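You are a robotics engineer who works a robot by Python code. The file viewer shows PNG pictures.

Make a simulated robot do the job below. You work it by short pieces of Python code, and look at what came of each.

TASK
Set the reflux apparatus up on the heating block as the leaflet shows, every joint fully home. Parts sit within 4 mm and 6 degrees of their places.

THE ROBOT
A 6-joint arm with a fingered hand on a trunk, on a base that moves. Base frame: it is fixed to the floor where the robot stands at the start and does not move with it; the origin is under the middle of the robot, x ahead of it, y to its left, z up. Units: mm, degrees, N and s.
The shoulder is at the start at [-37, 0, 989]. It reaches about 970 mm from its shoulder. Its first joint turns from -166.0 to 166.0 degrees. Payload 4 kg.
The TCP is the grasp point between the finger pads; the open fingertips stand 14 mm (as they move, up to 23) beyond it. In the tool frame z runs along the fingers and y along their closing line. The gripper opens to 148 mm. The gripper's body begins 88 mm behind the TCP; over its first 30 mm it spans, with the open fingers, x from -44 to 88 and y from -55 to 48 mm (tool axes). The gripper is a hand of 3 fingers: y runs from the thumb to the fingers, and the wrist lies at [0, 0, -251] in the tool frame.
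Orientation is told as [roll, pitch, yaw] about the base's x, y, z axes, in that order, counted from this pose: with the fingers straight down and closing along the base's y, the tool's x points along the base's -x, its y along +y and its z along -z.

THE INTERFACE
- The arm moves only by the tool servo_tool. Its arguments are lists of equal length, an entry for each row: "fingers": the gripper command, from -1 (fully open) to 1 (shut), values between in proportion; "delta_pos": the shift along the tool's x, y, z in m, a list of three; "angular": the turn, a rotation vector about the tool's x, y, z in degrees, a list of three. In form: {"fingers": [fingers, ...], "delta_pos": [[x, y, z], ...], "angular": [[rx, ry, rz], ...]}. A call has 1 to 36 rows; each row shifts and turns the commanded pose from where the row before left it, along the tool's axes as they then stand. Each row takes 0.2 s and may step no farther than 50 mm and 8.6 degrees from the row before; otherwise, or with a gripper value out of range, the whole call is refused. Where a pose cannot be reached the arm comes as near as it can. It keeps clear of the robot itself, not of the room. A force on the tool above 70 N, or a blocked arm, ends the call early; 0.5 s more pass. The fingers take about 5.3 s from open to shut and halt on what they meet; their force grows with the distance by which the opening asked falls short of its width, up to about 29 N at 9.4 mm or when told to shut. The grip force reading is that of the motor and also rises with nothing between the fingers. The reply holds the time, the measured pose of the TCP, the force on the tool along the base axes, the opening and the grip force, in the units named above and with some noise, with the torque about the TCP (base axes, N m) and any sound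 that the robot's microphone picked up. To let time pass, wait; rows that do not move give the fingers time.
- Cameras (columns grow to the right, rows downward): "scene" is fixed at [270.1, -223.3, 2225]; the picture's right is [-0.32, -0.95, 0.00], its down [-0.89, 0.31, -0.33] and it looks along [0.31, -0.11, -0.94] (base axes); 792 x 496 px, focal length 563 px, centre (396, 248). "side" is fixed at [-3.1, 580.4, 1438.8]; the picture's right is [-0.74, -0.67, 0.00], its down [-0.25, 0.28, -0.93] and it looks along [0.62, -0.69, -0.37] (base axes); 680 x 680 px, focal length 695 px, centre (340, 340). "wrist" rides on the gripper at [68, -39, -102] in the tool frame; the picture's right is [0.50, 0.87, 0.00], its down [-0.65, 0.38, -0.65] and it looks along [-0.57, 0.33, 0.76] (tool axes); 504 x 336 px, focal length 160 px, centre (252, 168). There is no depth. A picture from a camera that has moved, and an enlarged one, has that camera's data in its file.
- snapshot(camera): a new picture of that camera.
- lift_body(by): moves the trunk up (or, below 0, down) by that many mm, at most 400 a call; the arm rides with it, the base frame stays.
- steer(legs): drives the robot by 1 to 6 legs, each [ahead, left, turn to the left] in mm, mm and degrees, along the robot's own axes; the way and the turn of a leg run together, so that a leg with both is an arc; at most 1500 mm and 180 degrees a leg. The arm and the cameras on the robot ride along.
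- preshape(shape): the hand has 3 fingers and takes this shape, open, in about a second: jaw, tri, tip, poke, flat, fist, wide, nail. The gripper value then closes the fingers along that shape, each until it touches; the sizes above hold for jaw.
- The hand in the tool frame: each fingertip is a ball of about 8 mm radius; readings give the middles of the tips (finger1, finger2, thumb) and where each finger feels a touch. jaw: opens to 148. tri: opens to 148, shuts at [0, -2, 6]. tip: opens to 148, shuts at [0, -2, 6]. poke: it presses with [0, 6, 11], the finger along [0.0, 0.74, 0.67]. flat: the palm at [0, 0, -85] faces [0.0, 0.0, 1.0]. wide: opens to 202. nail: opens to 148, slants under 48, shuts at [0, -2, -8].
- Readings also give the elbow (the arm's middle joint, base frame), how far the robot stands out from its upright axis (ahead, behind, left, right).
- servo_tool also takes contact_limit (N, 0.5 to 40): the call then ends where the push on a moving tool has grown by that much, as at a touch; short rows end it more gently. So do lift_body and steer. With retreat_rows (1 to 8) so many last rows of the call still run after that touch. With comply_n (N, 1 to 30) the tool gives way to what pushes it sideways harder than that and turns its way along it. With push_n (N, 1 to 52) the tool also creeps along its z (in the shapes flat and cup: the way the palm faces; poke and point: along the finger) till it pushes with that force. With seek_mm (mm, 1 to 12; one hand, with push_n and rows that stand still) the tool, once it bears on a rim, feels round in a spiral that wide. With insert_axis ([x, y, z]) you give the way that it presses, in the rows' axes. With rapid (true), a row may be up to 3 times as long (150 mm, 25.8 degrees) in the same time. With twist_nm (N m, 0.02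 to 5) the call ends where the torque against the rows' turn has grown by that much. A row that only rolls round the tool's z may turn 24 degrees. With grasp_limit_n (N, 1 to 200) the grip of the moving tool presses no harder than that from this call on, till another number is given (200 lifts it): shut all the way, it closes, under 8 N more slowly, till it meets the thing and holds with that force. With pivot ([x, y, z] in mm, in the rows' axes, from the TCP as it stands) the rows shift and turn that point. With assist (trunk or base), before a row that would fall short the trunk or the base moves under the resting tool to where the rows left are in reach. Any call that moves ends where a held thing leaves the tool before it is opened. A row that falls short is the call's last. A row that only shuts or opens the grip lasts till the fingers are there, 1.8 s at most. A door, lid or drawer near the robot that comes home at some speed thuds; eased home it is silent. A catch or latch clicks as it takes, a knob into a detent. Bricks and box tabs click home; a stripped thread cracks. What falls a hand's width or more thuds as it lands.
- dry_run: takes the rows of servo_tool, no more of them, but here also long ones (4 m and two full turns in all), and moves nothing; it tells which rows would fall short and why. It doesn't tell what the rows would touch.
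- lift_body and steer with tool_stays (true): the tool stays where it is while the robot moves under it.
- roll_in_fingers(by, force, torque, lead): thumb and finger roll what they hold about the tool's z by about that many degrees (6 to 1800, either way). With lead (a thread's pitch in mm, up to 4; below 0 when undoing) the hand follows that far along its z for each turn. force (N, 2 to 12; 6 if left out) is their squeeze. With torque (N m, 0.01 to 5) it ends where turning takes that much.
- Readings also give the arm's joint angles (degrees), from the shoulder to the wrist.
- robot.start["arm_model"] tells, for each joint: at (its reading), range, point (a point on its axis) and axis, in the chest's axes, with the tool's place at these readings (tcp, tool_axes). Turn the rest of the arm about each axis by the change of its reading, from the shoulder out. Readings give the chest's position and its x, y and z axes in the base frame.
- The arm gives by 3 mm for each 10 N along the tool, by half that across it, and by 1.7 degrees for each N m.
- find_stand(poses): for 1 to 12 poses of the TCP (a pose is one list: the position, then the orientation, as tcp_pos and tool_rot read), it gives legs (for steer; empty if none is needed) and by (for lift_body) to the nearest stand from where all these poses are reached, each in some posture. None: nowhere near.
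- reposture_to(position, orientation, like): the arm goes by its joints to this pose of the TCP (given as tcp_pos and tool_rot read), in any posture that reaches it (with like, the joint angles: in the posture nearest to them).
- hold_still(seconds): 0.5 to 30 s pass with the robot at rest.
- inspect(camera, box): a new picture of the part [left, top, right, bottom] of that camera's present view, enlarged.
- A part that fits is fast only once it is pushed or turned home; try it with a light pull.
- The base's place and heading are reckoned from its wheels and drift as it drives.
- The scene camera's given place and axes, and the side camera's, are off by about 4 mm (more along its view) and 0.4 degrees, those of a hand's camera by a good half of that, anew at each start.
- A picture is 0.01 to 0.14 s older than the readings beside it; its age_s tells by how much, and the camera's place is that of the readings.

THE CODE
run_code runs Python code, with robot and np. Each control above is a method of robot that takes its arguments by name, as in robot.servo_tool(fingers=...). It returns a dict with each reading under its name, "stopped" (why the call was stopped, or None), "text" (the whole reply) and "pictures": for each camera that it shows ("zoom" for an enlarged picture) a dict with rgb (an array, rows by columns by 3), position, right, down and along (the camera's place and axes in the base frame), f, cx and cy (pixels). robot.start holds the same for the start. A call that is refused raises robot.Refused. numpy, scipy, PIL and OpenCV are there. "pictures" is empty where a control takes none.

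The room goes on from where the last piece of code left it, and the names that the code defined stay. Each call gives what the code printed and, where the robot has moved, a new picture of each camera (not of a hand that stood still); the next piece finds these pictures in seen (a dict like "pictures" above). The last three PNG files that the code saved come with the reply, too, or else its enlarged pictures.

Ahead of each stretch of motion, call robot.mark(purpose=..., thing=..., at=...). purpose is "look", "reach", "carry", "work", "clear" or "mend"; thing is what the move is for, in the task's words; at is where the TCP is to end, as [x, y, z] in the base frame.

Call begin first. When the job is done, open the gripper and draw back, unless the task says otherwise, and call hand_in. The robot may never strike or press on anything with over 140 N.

Request:
begin()

```text
The code runs in /workdir/runs/start0.
time_s: 0.0
tcp_pos: [277.6, -205.1, 1198.2]
tool_rot: [-0.1, 0.2, 0.0]
ft_force: [-0.6, 1.2, 0.4]
wrist_torque: [0.01, 0.0, -0.01]
grip_width: 147.8
finger_force: 0.0
shape: jaw
fingertips: [[70.6, 40.9, 5.7], [-70.6, 40.9, 5.9], [0.0, -82.5, 6.2]]
joint angles: [43.2, -9.0, 0.0, 81.9, 7.8, 98.5, -131.4]
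elbow: [23.3, 15.3, 1361.3]
trunk travel left (down, up): [-138.0, 179.0]
robot x, y, heading: [0.8, -1.9, 0.1]
stands out: [361.0, 317.0, 349.0, 295.0]
chest position: [-66.2, -0.4, 995.0]
chest axes: [[0.9797, 0.0, -0.2005], [0.0, 1.0, 0.0], [0.2005, 0.0, 0.9797]]
at 0 s; pictures: scene, wrist, side
```

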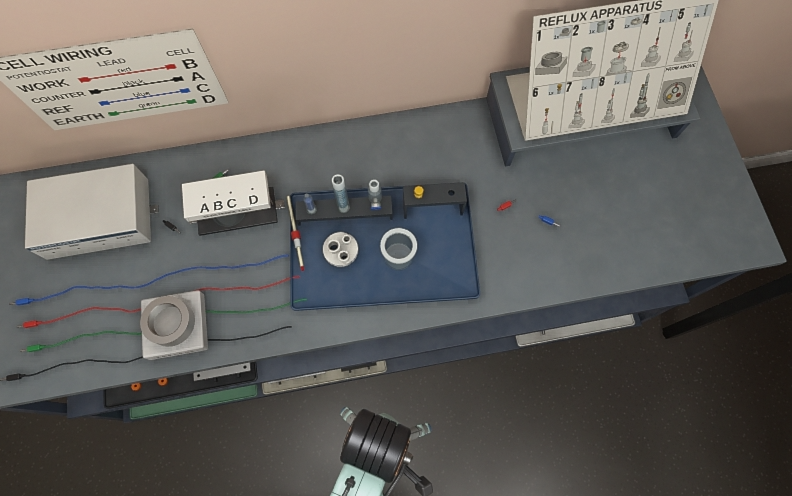

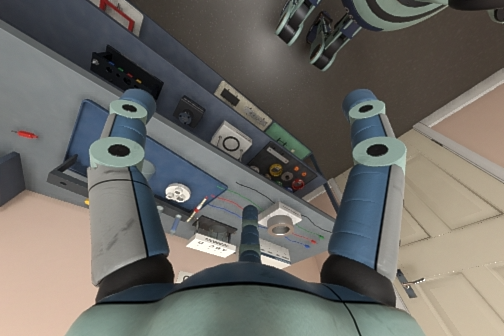

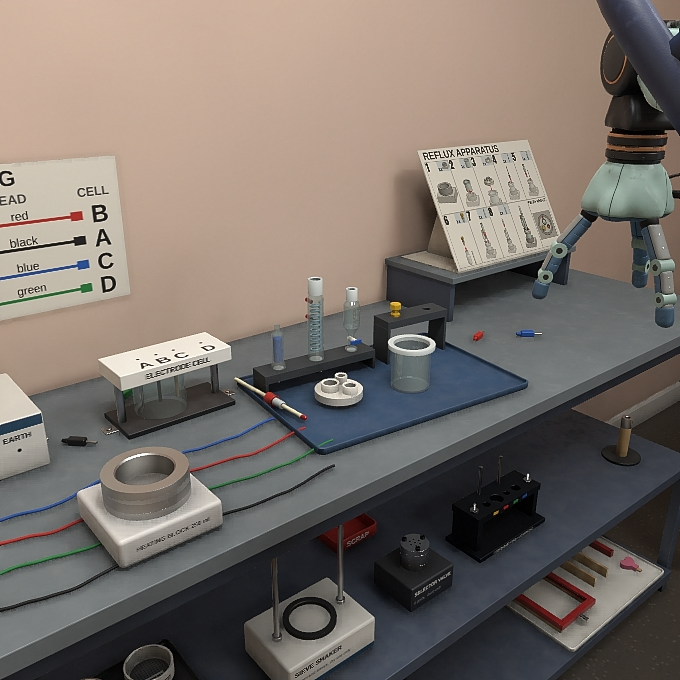

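```python
from PIL import Image
import os
def save(p,name,scale=1):
    im=Image.fromarray(p['rgb'].astype(np.uint8))
    if scale!=1: im=im.resize((int(im.width*scale),int(im.height*scale)),Image.LANCZOS)
    im.save(name)
def zoom(cam,box,name=None,scale=1):
    r=robot.inspect(camera=cam,box=box)
    p=r['pictures']['zoom']
    if name: save(p,name,scale)
    return p
print(robot.start.keys())
print(robot.start['arm_model'])
a=zoom('scene',[515,0,725,145],'a.png')
b=zoom('side',[410,130,570,280],'b.png')
print(a['rgb'].shape,{k:v for k,v in a.items() if k!='rgb'})
```

```text
dict_keys(['stopped', 'text', 'time_s', 'tcp_pos', 'tool_rot', 'ft_force', 'wrist_torque', 'grip_width', 'finger_force', 'shape', 'fingertips', 'joint angles', 'elbow', 'trunk travel left (down, up)', 'robot x, y, heading', 'stands out', 'chest position', 'chest axes', 'pictures', 'arm_model'])
{'at': [43.15, -8.97, 0.0, 81.93, 7.78, 98.51, -131.43], 'range': [[-164.0, 164.0], [-84.0, 118.0], [0.0, 0.0], [2.0, 147.0], [-164.0, 164.0], [-115.0, 115.0], [-172.0, 172.0]], 'point': [[30.0, 0.0, -167.5], [30.0, 0.0, 0.0], [17.2, 12.0, 110.9], [14.8, 14.2, 375.8], [83.8, -50.5, 444.5], [247.8, -204.2, 513.3], [261.6, -204.3, 444.7]], 'axis': [[0.0, 0.0, -1.0], [0.6839, 0.7295, 0.0], [0.0, 0.0, 0.0], [0.6839, 0.7295, 0.0], [0.6975, -0.6539, 0.2929], [0.6487, 0.75, 0.1295], [0.1977, -0.0018, -0.9803]], 'slides': [False, False, False, False, False, False, False], 'tcp': [297.3, -204.6, 267.6], 'tool_axes': [[-0.9803, -0.0002, -0.1977], [0.0001, 1.0, -0.0018], [0.1977, -0.0018, -0.9803]]}
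(496, 792, 3) {'position': array([ 270.1, -223.3, 2225. ]), 'right': array([-0.3232, -0.9463,  0.    ]), 'down': array([-0.8936,  0.3052, -0.329 ]), 'along': array([ 0.3114, -0.1063, -0.9443]), 'f': 1927.2, 'cx': -370.2, 'cy': 848.3, 'age_s': 0.044}
at 0 s; pictures: a.png, b.png
```

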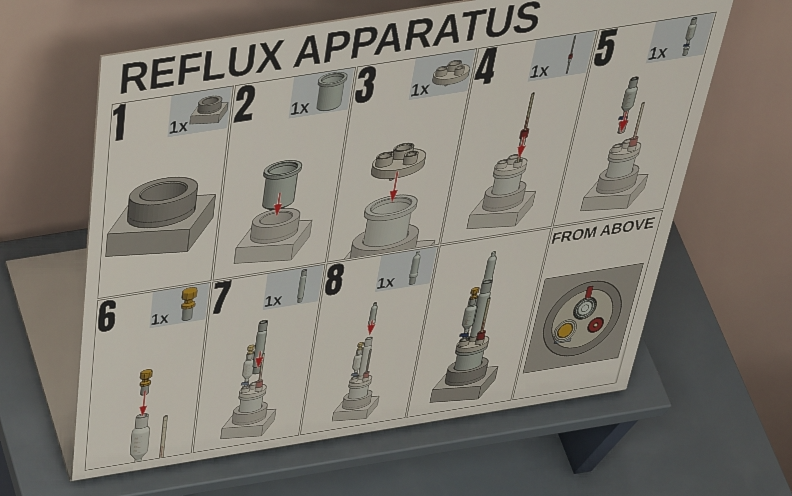

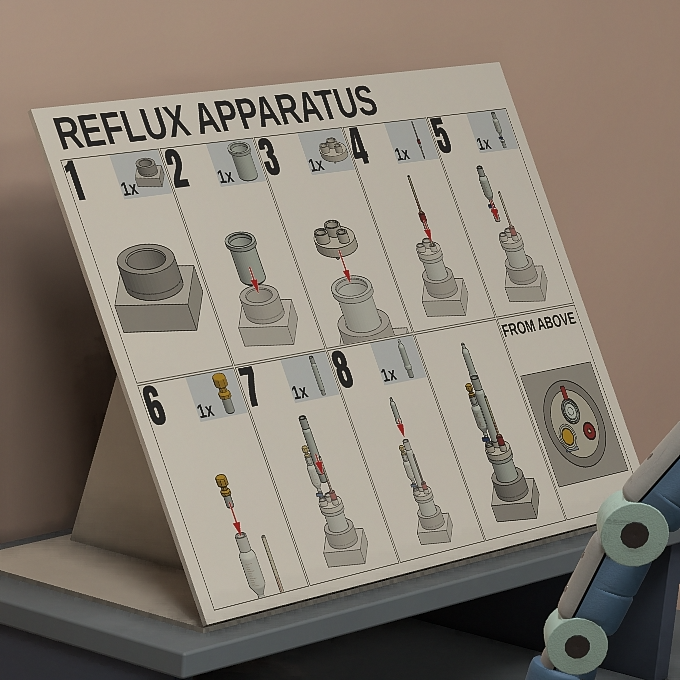

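```python
a=zoom('scene',[620,60,712,122],'a.png',1.6)
b=zoom('side',[495,195,565,265],'b.png',1.6)
c=zoom('scene',[600,0,712,70],'c.png',1.6)
```

```text
at 0 s; pictures: a.png, b.png, c.png
```

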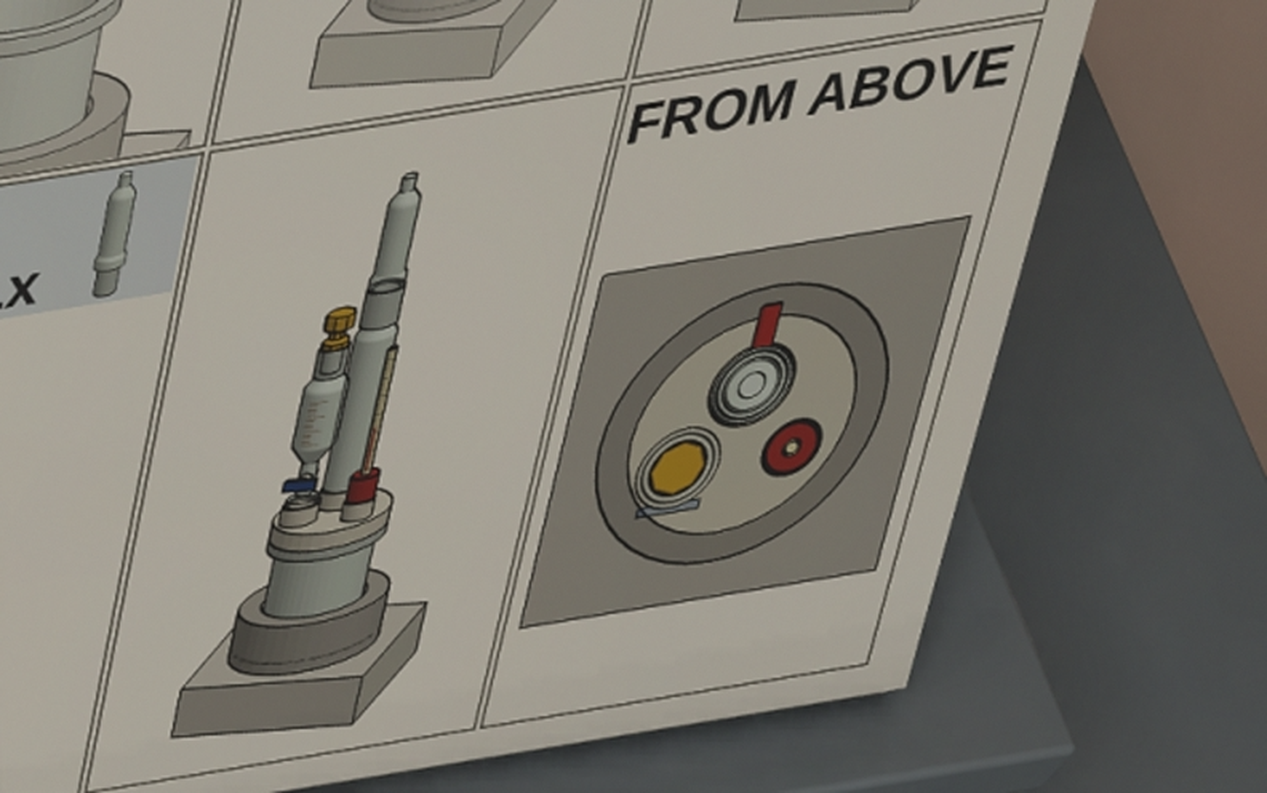

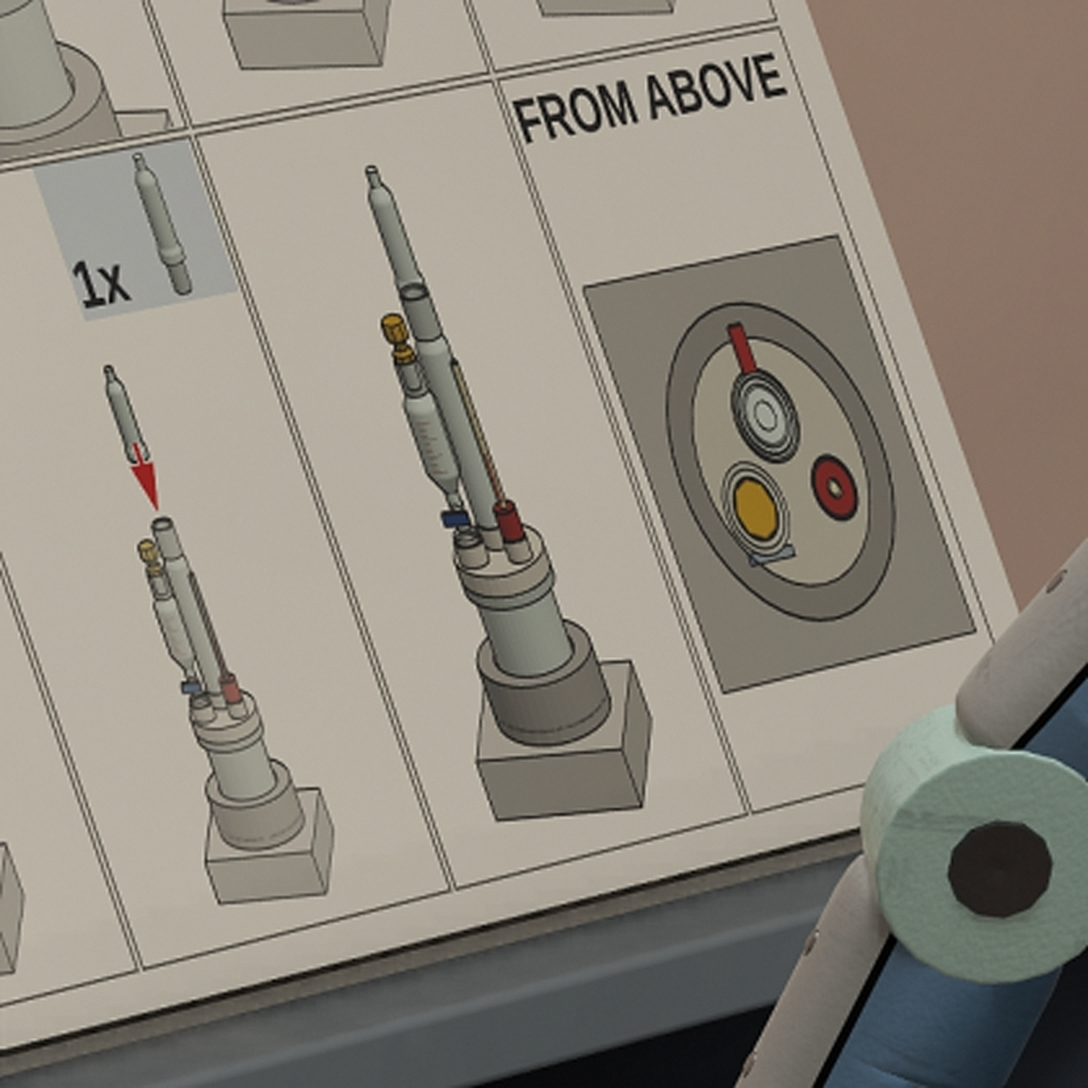

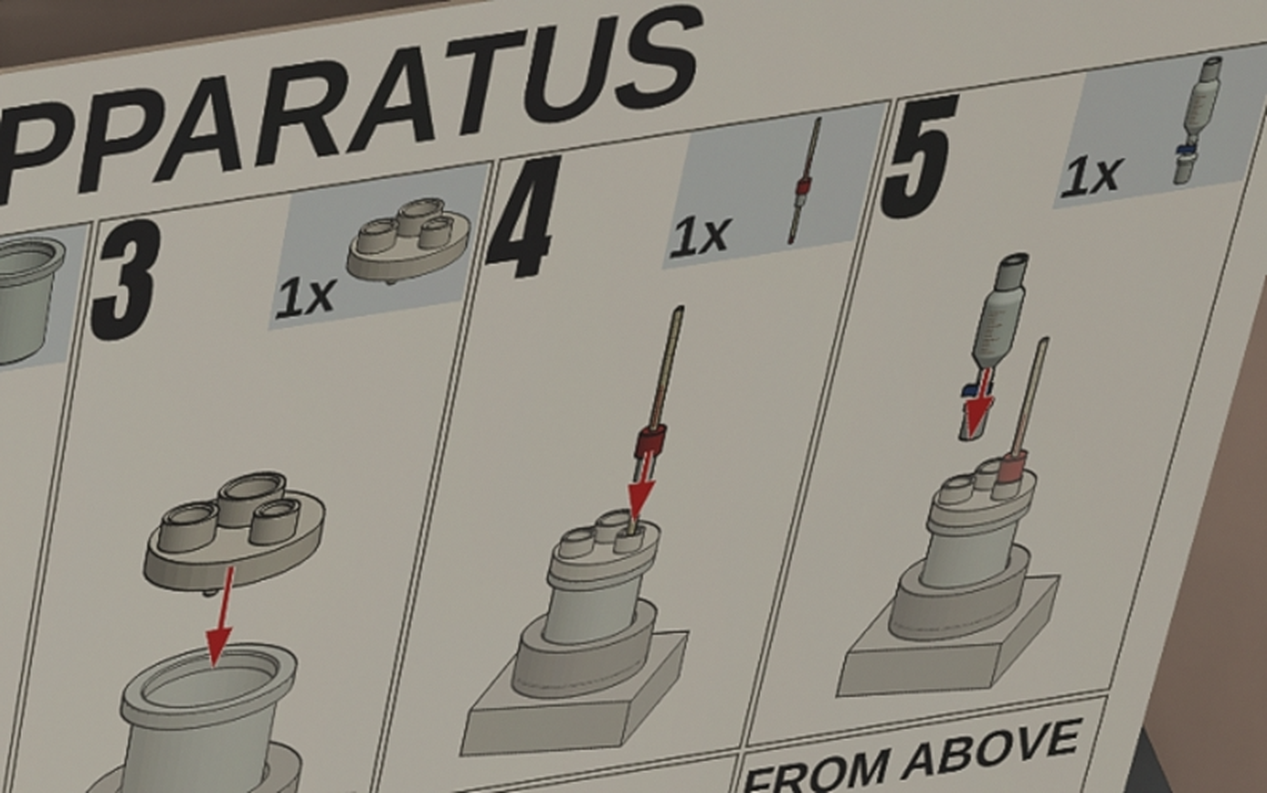

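```python
a=zoom('scene',[275,165,475,290],'a.png',1.6)
b=zoom('side',[230,265,390,425],'b.png',1.6)
c=zoom('side',[300,270,460,430],'c.png',1.6)
```

```text
at 0 s; pictures: a.png, b.png, c.png
```

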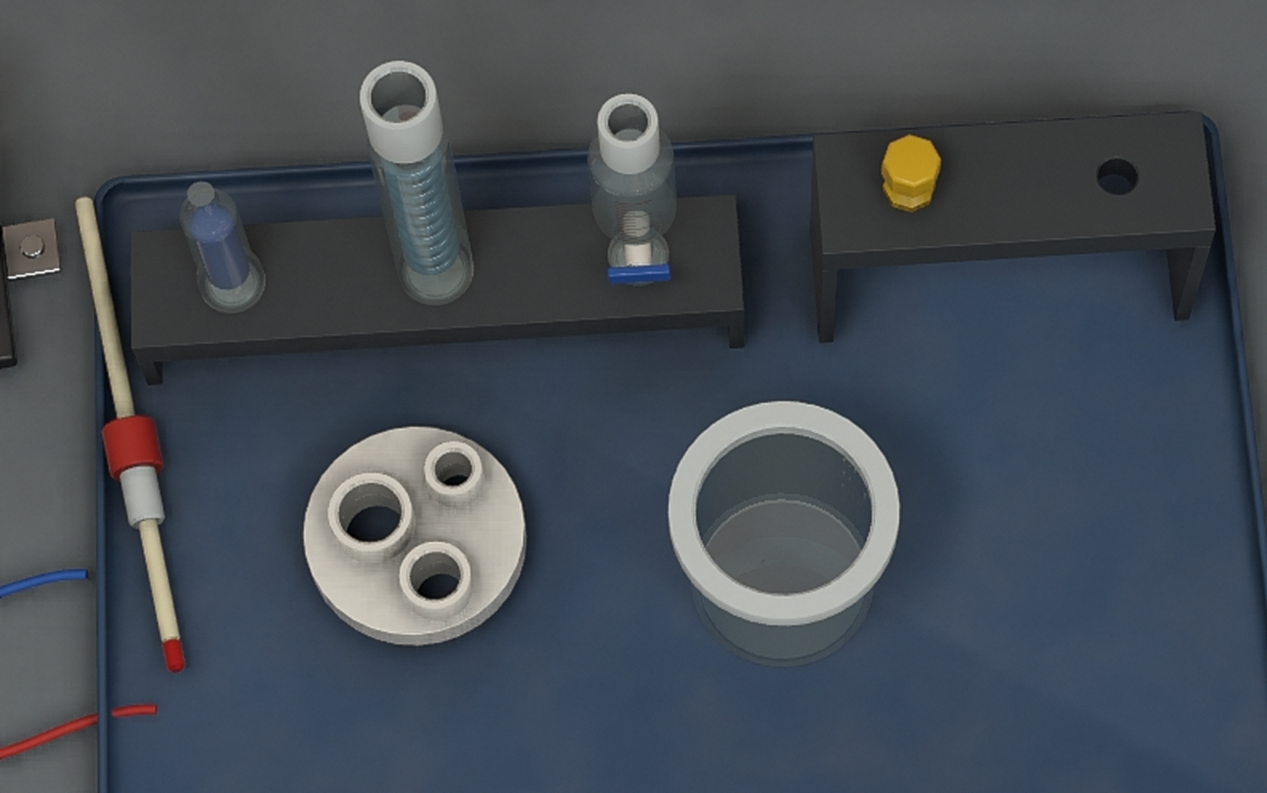

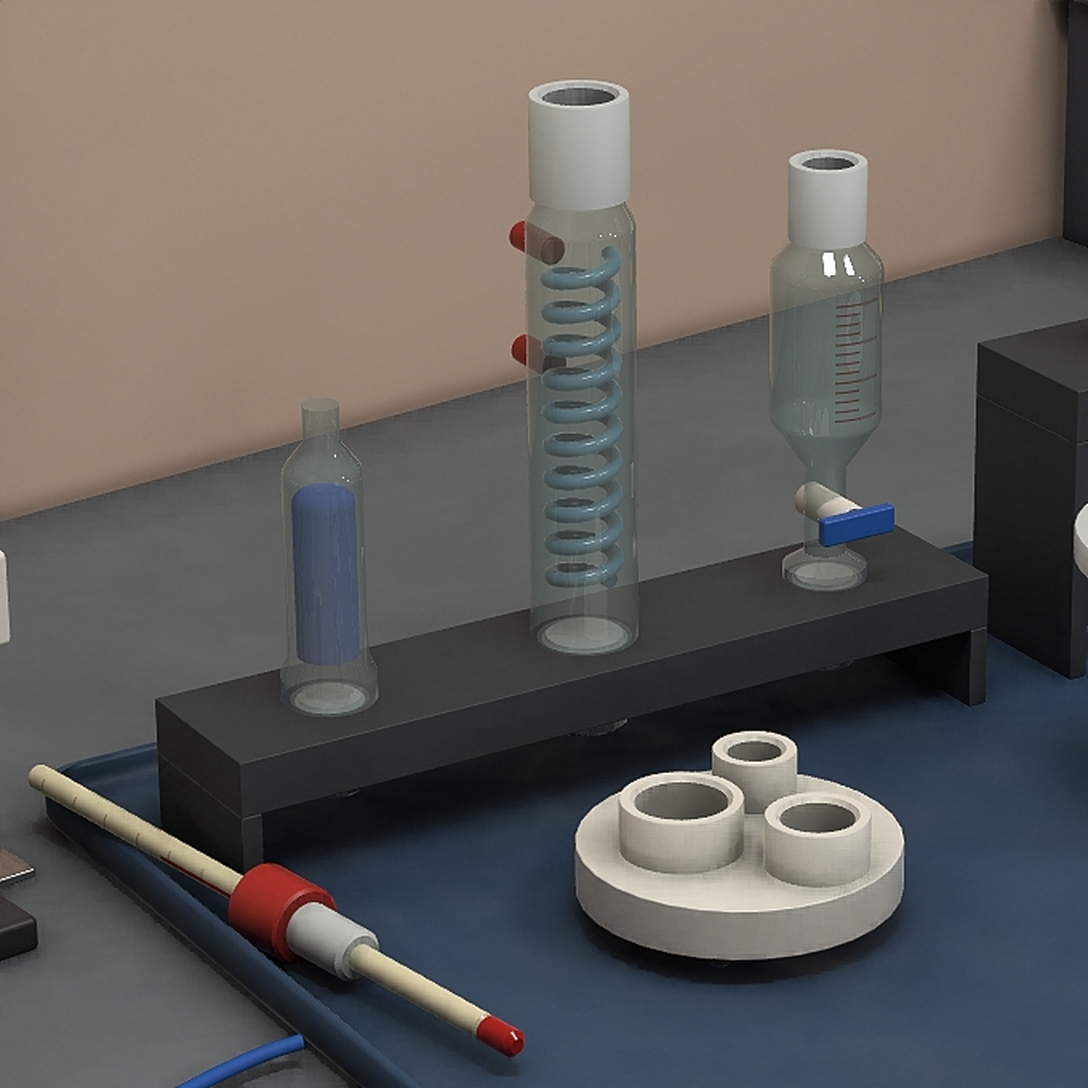

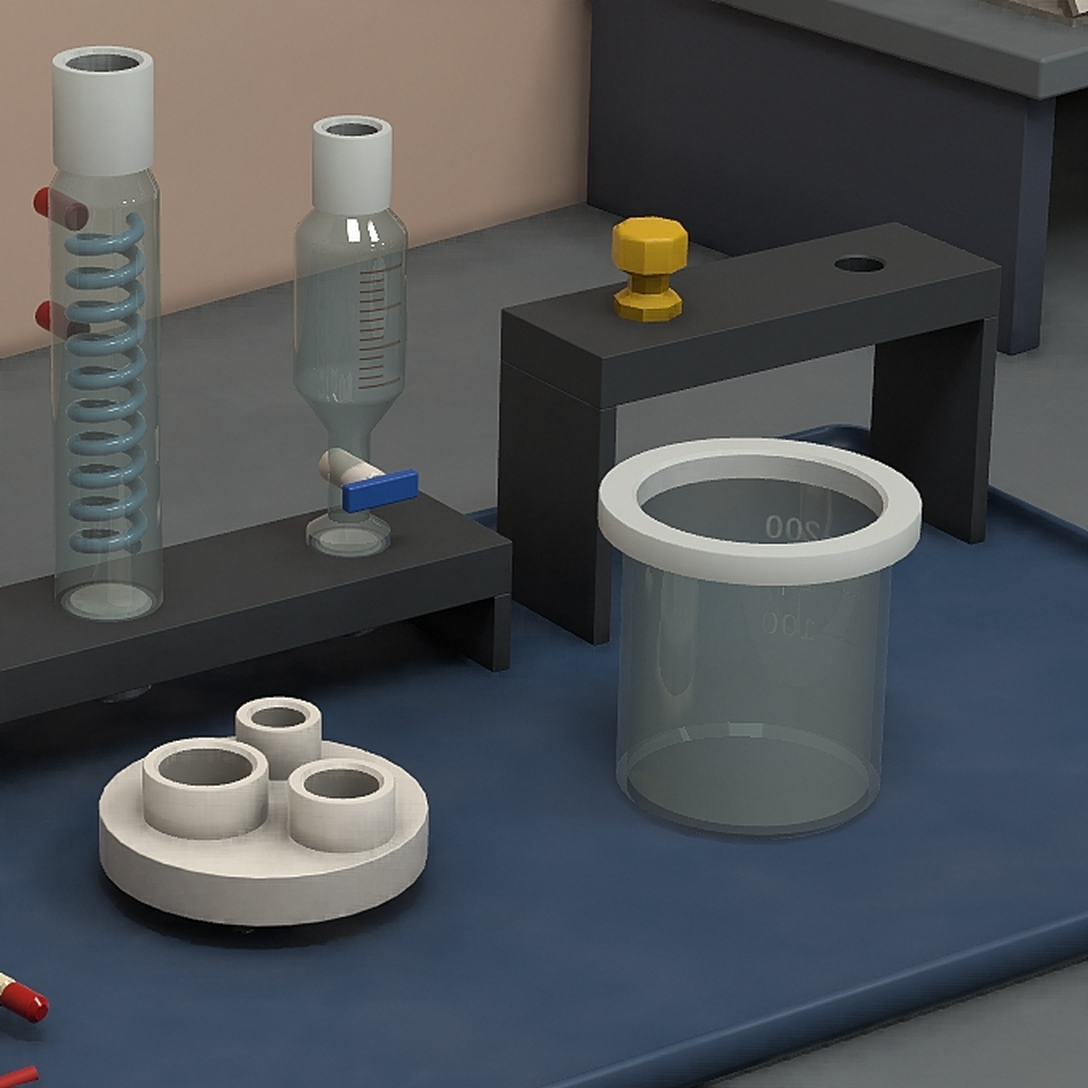

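```python
a=zoom('scene',[120,280,240,365],'a.png',1.6)
b=zoom('side',[70,425,230,585],'b.png',1.6)
c=zoom('scene',[520,70,630,140],'c.png',1.6)
```

```text
at 0 s; pictures: a.png, b.png, c.png
```

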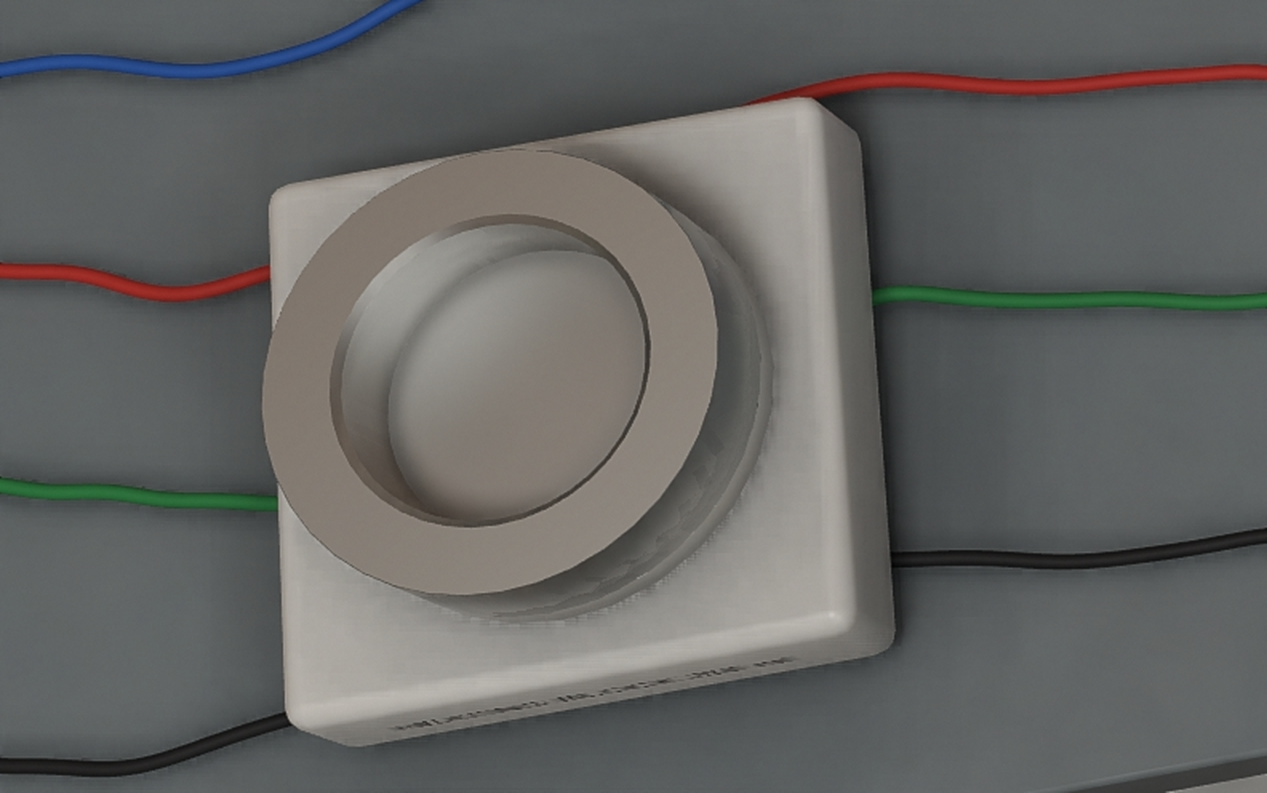

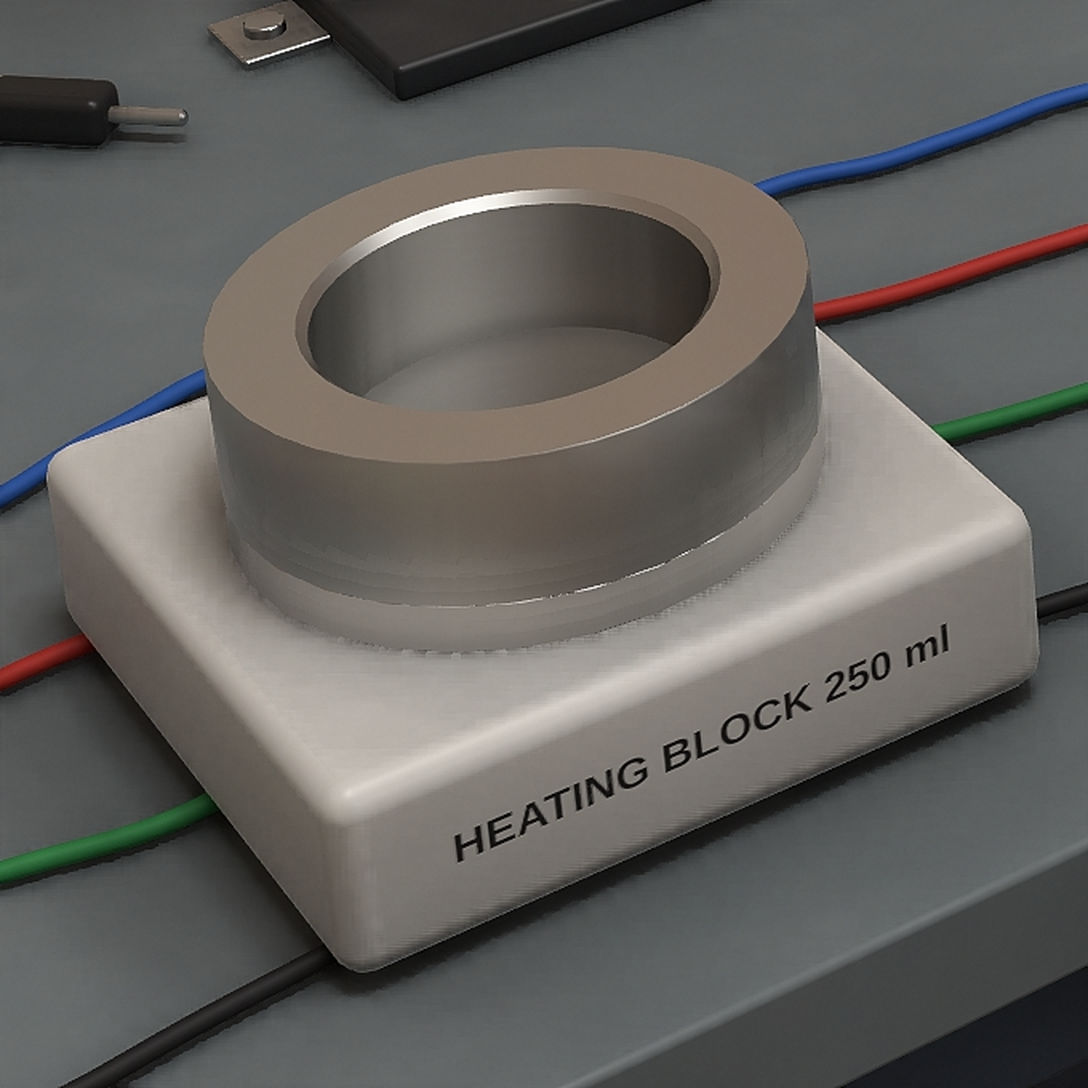

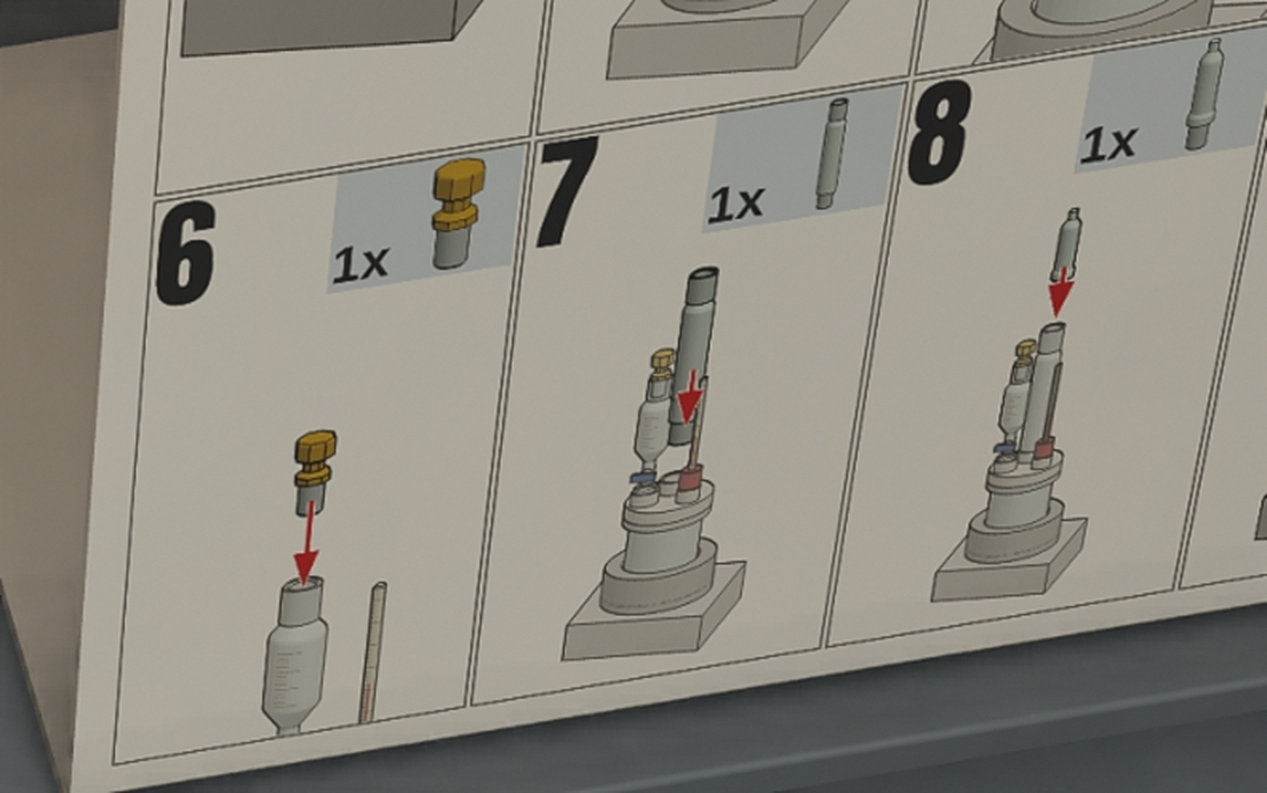

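```python
import cv2
from scipy.spatial.transform import Rotation as Rot
from scipy.optimize import least_squares
def zavg(cam,box,n=3):
    ps=[zoom(cam,box) for _ in range(n)]
    p=dict(ps[0]); p['rgb']=np.mean([q['rgb'].astype(float) for q in ps],0); p['cam']=cam
    return p
a=zavg('scene',[620,60,712,122])
src=np.float32([[603,276],[971,216],[876,570],[520,628]])/1.6
H=cv2.getPerspectiveTransform(src,np.float32([[50,50],[950,50],[950,950],[50,950]]))
w=cv2.warpPerspective(a['rgb'].astype(np.uint8),H,(1000,1000),flags=cv2.INTER_CUBIC)
Image.fromarray(w).save('a.png')
b=zavg('side',[495,195,565,265])
src=np.float32([[583,287],[838,235],[975,631],[724,692]])/1.6
H=cv2.getPerspectiveTransform(src,np.float32([[50,50],[950,50],[950,950],[50,950]]))
w=cv2.warpPerspective(b['rgb'].astype(np.uint8),H,(1000,1000),flags=cv2.INTER_CUBIC)
Image.fromarray(w).save('b.png')
for c in ['scene','side','wrist']:
    print({k:v for k,v in robot.start['pictures'][c].items() if k!='rgb'})
print({k:v for k,v in a.items() if k!='rgb'})
```

```text
{'position': array([ 270.1, -223.3, 2225. ]), 'right': array([-0.3232, -0.9463,  0.    ]), 'down': array([-0.8936,  0.3052, -0.329 ]), 'along': array([ 0.3114, -0.1063, -0.9443]), 'f': 563.4, 'cx': 396.0, 'cy': 248.0, 'age_s': 0.044}
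{'position': array([  -3.1,  580.4, 1438.8]), 'right': array([-0.7444, -0.6677,  0.    ]), 'down': array([-0.2467,  0.275 , -0.9293]), 'along': array([ 0.6205, -0.6917, -0.3694]), 'f': 695.3, 'cx': 340.0, 'cy': 340.0, 'age_s': 0.027}
{'position': array([ 212.2, -244.4, 1299.5]), 'right': array([-4.996e-01,  8.662e-01, -3.000e-04]), 'down': array([0.6566, 0.3789, 0.6521]), 'along': array([ 0.565 ,  0.3256, -0.7581]), 'f': 160.3, 'cx': 252.0, 'cy': 168.0, 'age_s': 0.046}
{'position': array([ 270.1, -223.3, 2225. ]), 'right': array([-0.3232, -0.9463,  0.    ]), 'down': array([-0.8936,  0.3052, -0.329 ]), 'along': array([ 0.3114, -0.1063, -0.9443]), 'f': 4507.1, 'cx': -1764.0, 'cy': 1504.0, 'age_s': 0.044, 'cam': 'scene'}
at 0 s; pictures: a.png, b.png
```

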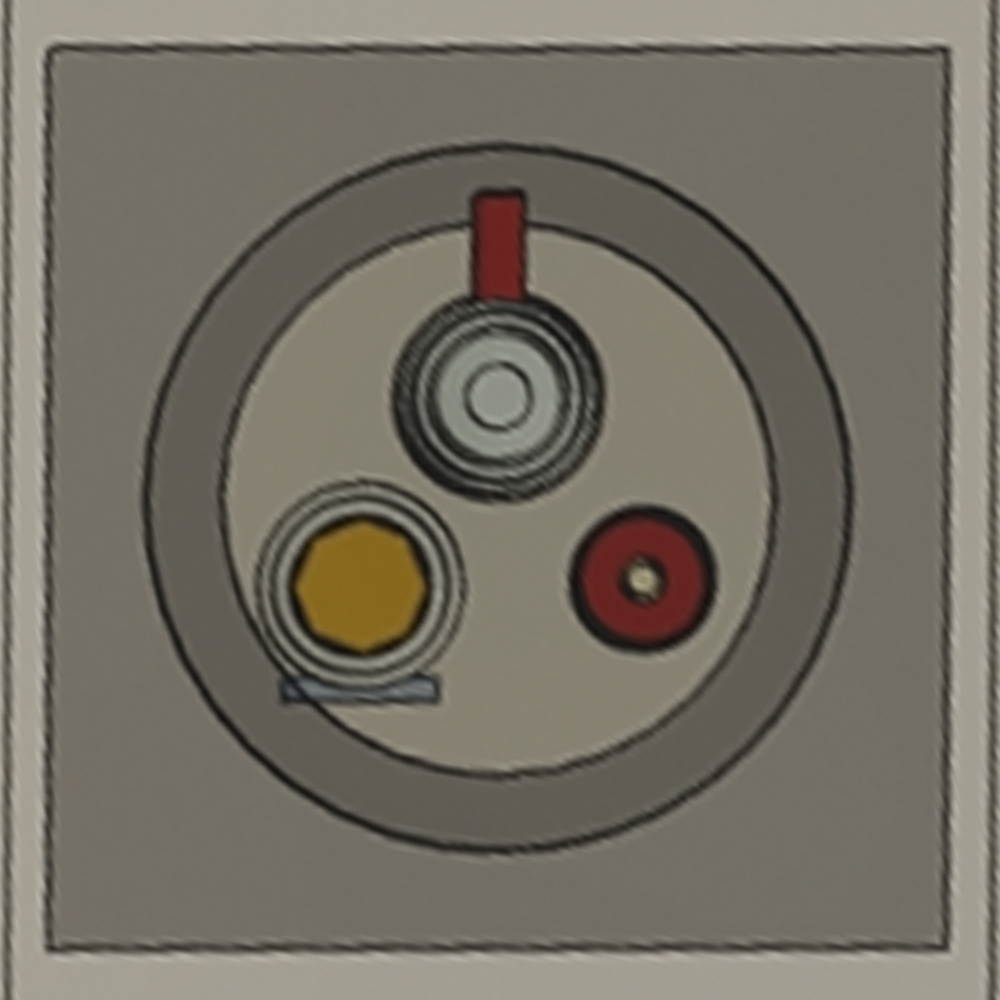

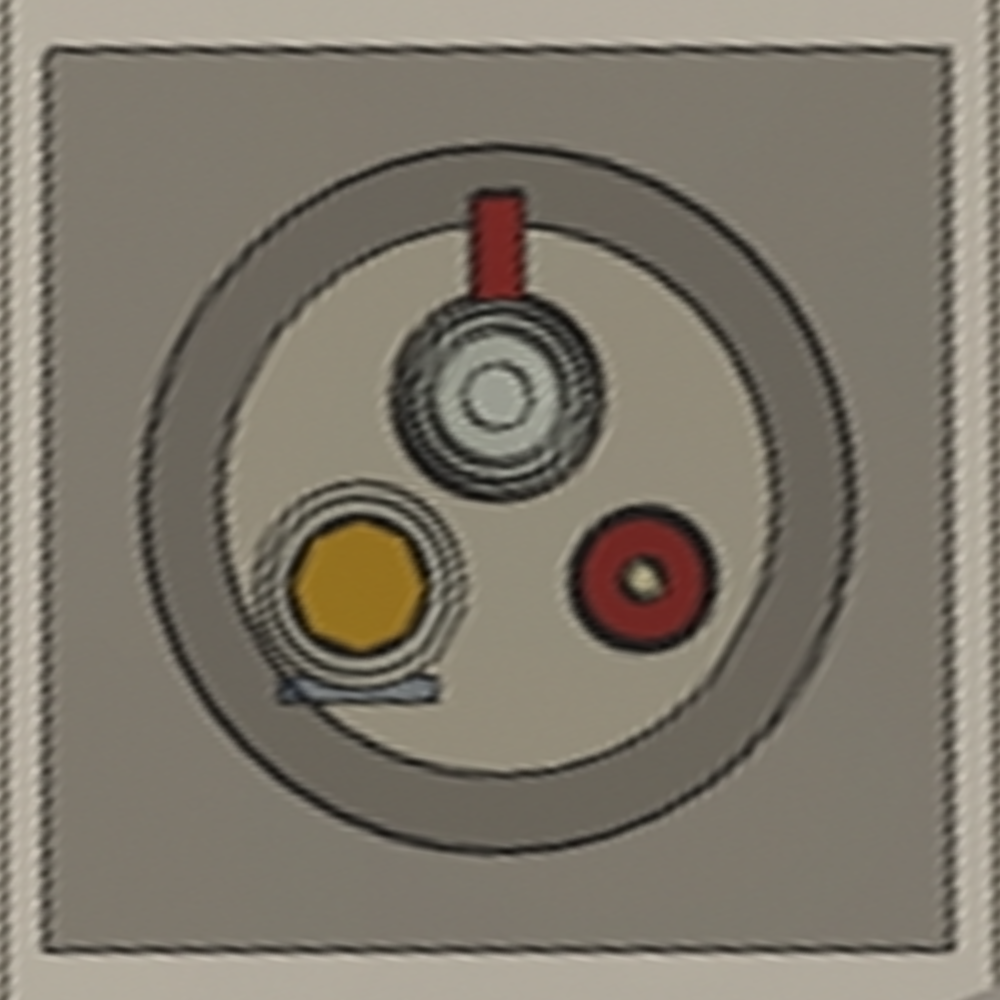

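```python
a=zavg('scene',[528,15,650,90]); save(a,'a.png',1.8)
b=zavg('side',[305,360,375,420]); b2=dict(b); b2['rgb']=255*(b['rgb']/255)**0.55; save(b2,'b.png',1.6)
c=zavg('side',[468,150,528,215]); save(c,'c.png',1.6)
```

```text
at 0 s; pictures: a.png, b.png, c.png
```

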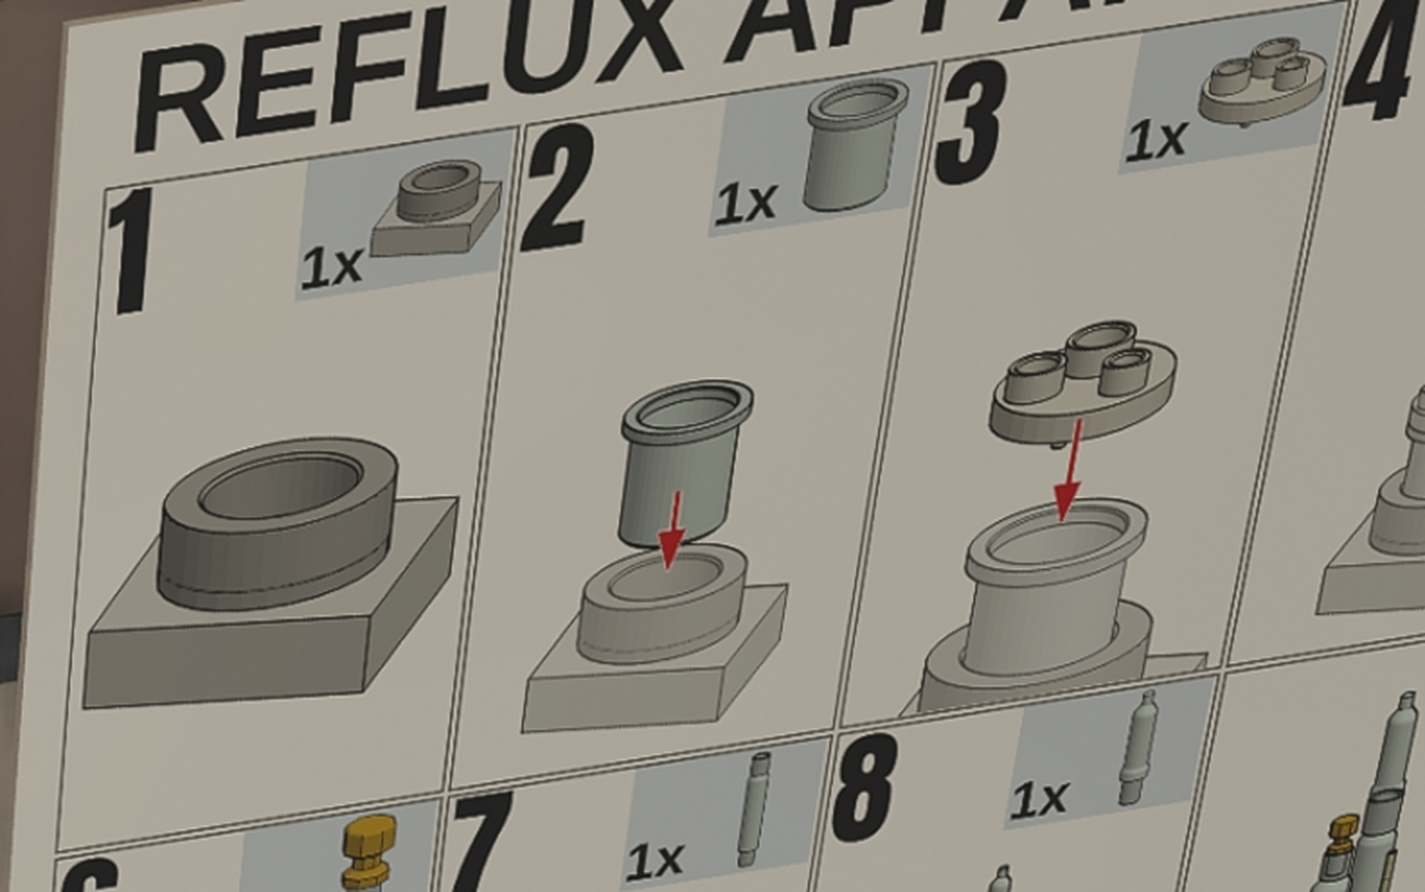

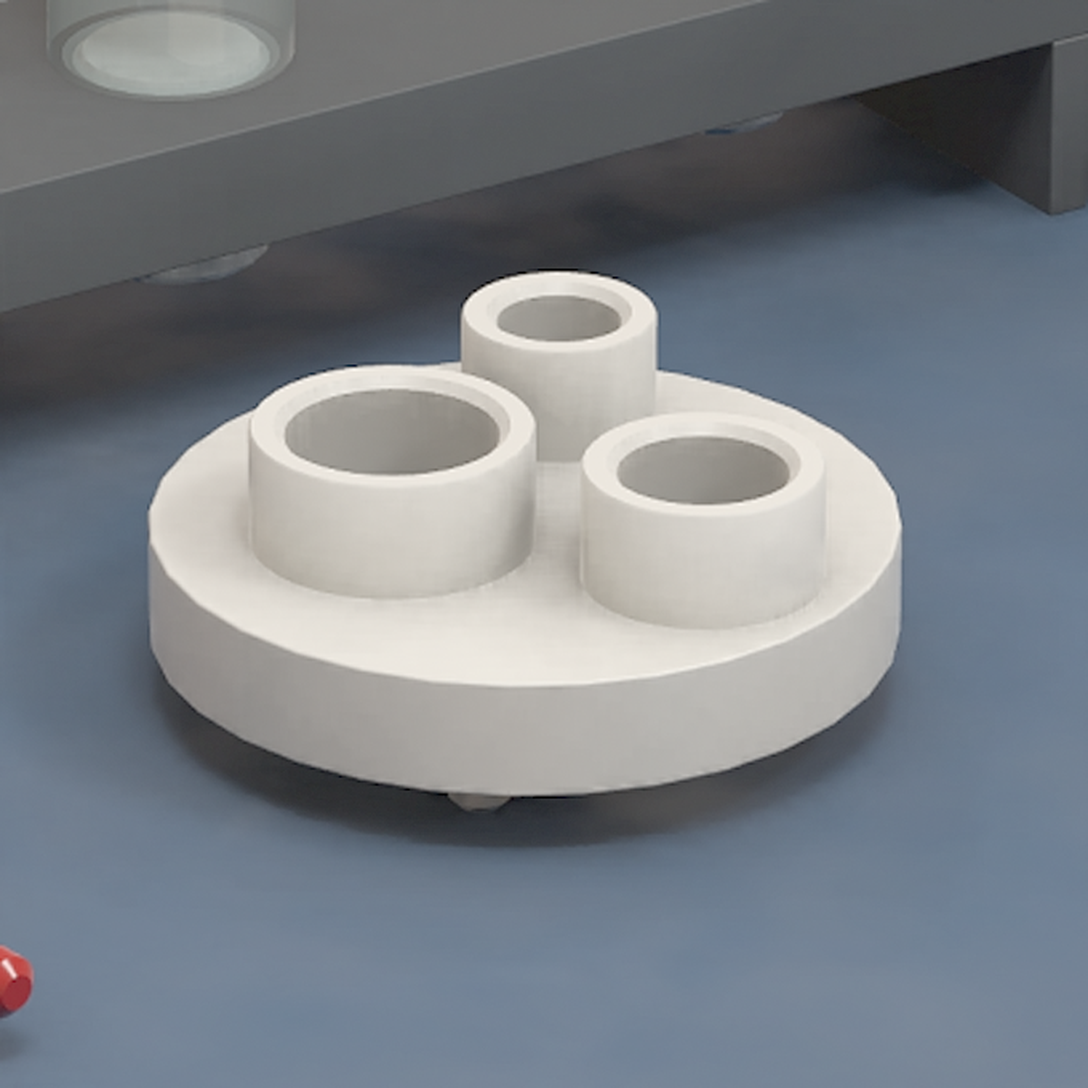

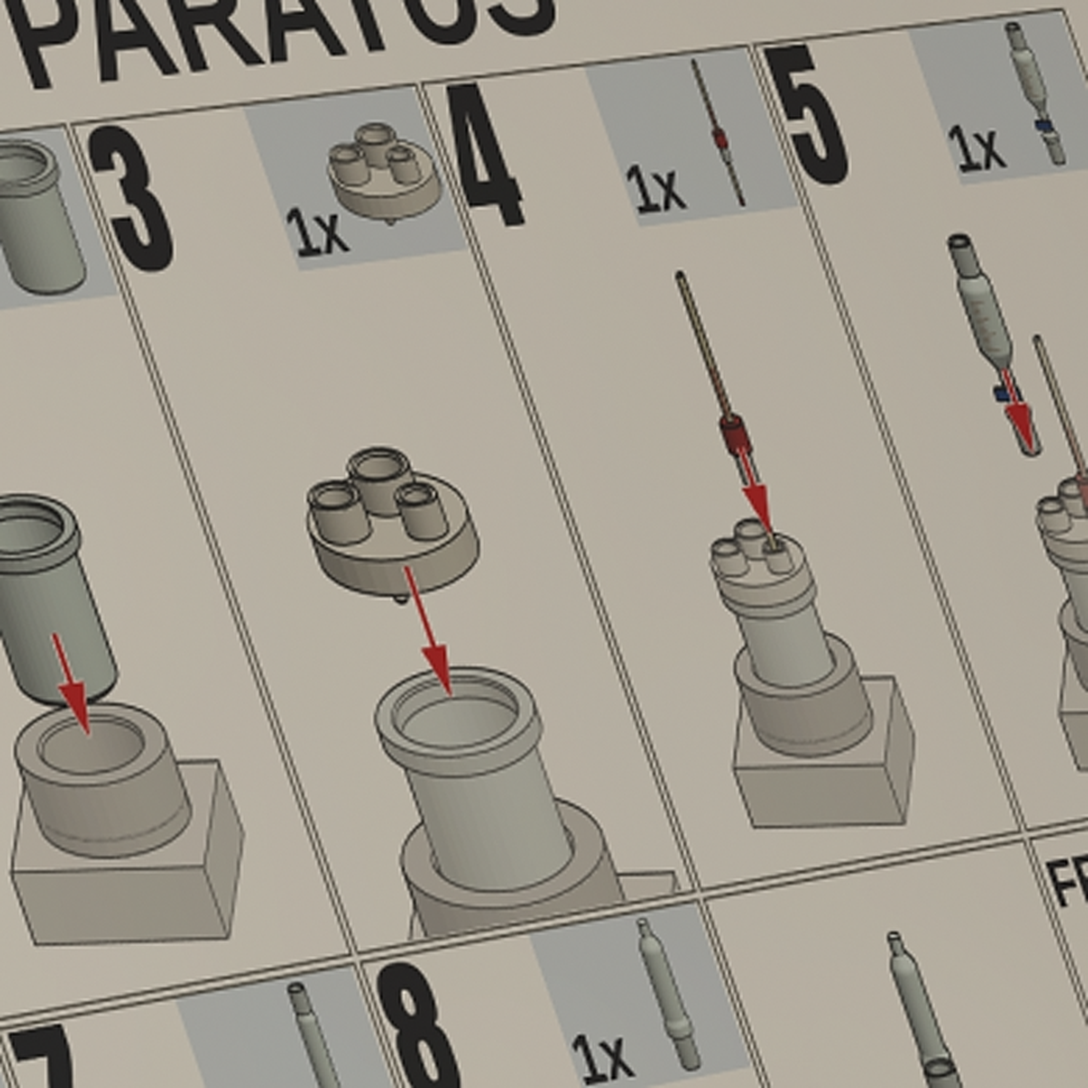

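```python
np.set_printoptions(precision=2,suppress=True,linewidth=160)
CAL={'scene':np.zeros(6),'side':np.zeros(6),'wrist':np.zeros(6)}
def campose(p,cal=None):
    cal=CAL[p['cam']] if cal is None else cal
    R=np.array([p['right'],p['down'],p['along']],float).T
    U,_,Vt=np.linalg.svd(R); R=U@Vt
    return np.array(p['position'],float)+R@cal[:3], R@Rot.from_rotvec(np.radians(cal[3:])).as_matrix()
def proj(p,X,cal=None):
    o,R=campose(p,cal); Y=(np.atleast_2d(X)-o)@R
    return np.c_[p['cx']+p['f']*Y[:,0]/Y[:,2],p['cy']+p['f']*Y[:,1]/Y[:,2]]
def ray(p,uv,cal=None):
    o,R=campose(p,cal); d=R@np.array([(uv[0]-p['cx'])/p['f'],(uv[1]-p['cy'])/p['f'],1]); return o,d/np.linalg.norm(d)
def tri(obs):
    A=np.zeros((3,3));b=np.zeros(3);rs=[]
    for p,uv in obs:
        o,d=ray(p,uv); M=np.eye(3)-np.outer(d,d); A+=M;b+=M@o; rs.append((o,M))
    X=np.linalg.solve(A,b); return X,[float(np.linalg.norm(M@(X-o))) for o,M in rs]
def onz(p,uv,z):
    o,d=ray(p,uv); return o+d*(z-o[2])/d[2]
S1=zavg('scene',[275,165,475,290]); D1=zavg('side',[230,265,390,425]); D2=zavg('side',[300,270,460,430])
S2=zavg('scene',[120,280,240,365]); D3=zavg('side',[70,425,230,585])
k=lambda *a:np.array(a)/1.6
pts={'vessel':[(S1,k(784,511)),(D2,k(760,498))],'big':[(S1,k(369,512)),(D1,k(681,797))],'mid':[(S1,k(435,575)),(D1,k(817,814))],'small':[(S1,k(453,466)),(D1,k(755,748))],
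'cond':[(S1,k(398,96)),(D1,k(579,94))],'funnel':[(S1,k(628,121)),(D1,k(828,161))],'dry':[(S1,k(201,194)),(D1,k(320,404))],'stop':[(S1,k(911,159)),(D2,k(650,229))],
'th_top':[(S1,k(84,200)),(D1,k(35,775))],'th_bulb':[(S1,k(176,668)),(D1,k(516,1043))],'block':[(S2,k(490,371)),(D3,k(507,300))],
'rackFL':[(S1,k(133,348)),(D1,k(241,764))],'rackFR':[(S1,k(744,310)),(D1,k(988,575))],'rackBL':[(S1,k(131,232)),(D1,k(156,699))],
'rack2FL':[(S1,k(821,254)),(D2,k(603,358))],'rack2FR':[(S1,k(1215,229)),(D2,k(1001,266))],'rack2BL':[(S1,k(813,134)),(D2,k(501,309))],'rack2BR':[(S1,k(1201,111)),(D2,k(895,222))],
'foot':[(S1,k(833,341)),(D2,k(609,641))],'foot2':[(S1,k(1189,319)),(D2,k(984,540))],'foot3':[(S1,k(744,347)),(D2,k(509,667))]}
G={}
for n,o in pts.items():
    X,r=tri(o); G[n]=X; print(n,X,np.round(r,1))
```

```text
vessel [ 684.35 -374.83  968.58] [4.2 4.2]
big [ 751.59 -228.69  920.94] [4.5 4.5]
mid [ 719.1  -245.12  920.46] [4.2 4.2]
small [ 759.16 -265.25  920.18] [4.8 4.8]
cond [ 838.28 -283.54 1080.24] [5. 5.]
funnel [ 818.01 -361.13 1047.61] [4.9 4.9]
dry [ 859.1  -206.01 1008.99] [5. 5.]
stop [ 791.37 -462.85  998.22] [5.1 5.1]
th_top [ 926.49 -158.38  897.59] [4.8 4.8]
th_bulb [ 723.91 -139.22  894.96] [4.5 4.5]
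block [689.34 184.37 963.67] [4.1 4.1]
rackFL [ 845.23 -161.17  924.9 ] [4.8 4.8]
rackFR [ 783.63 -392.84  923.46] [4.6 4.6]
rackBL [ 893.08 -173.89  925.1 ] [5. 5.]
rack2FL [ 775.69 -421.85  973.31] [5.1 5.1]
rack2FR [ 737.64 -567.81  971.87] [4.7 4.7]
rack2BL [ 824.45 -435.57  972.92] [5.1 5.1]
rack2BR [ 785.69 -580.86  971.9 ] [5. 5.]
foot [ 774.81 -427.78  883.44] [4.8 4.8]
foot2 [ 737.64 -567.74  882.44] [4.6 4.6]
foot3 [ 783.86 -392.75  884.03] [4.7 4.7]
at 0 s; pictures: 040_zoom.png, 041_zoom.png, 042_zoom.png
```

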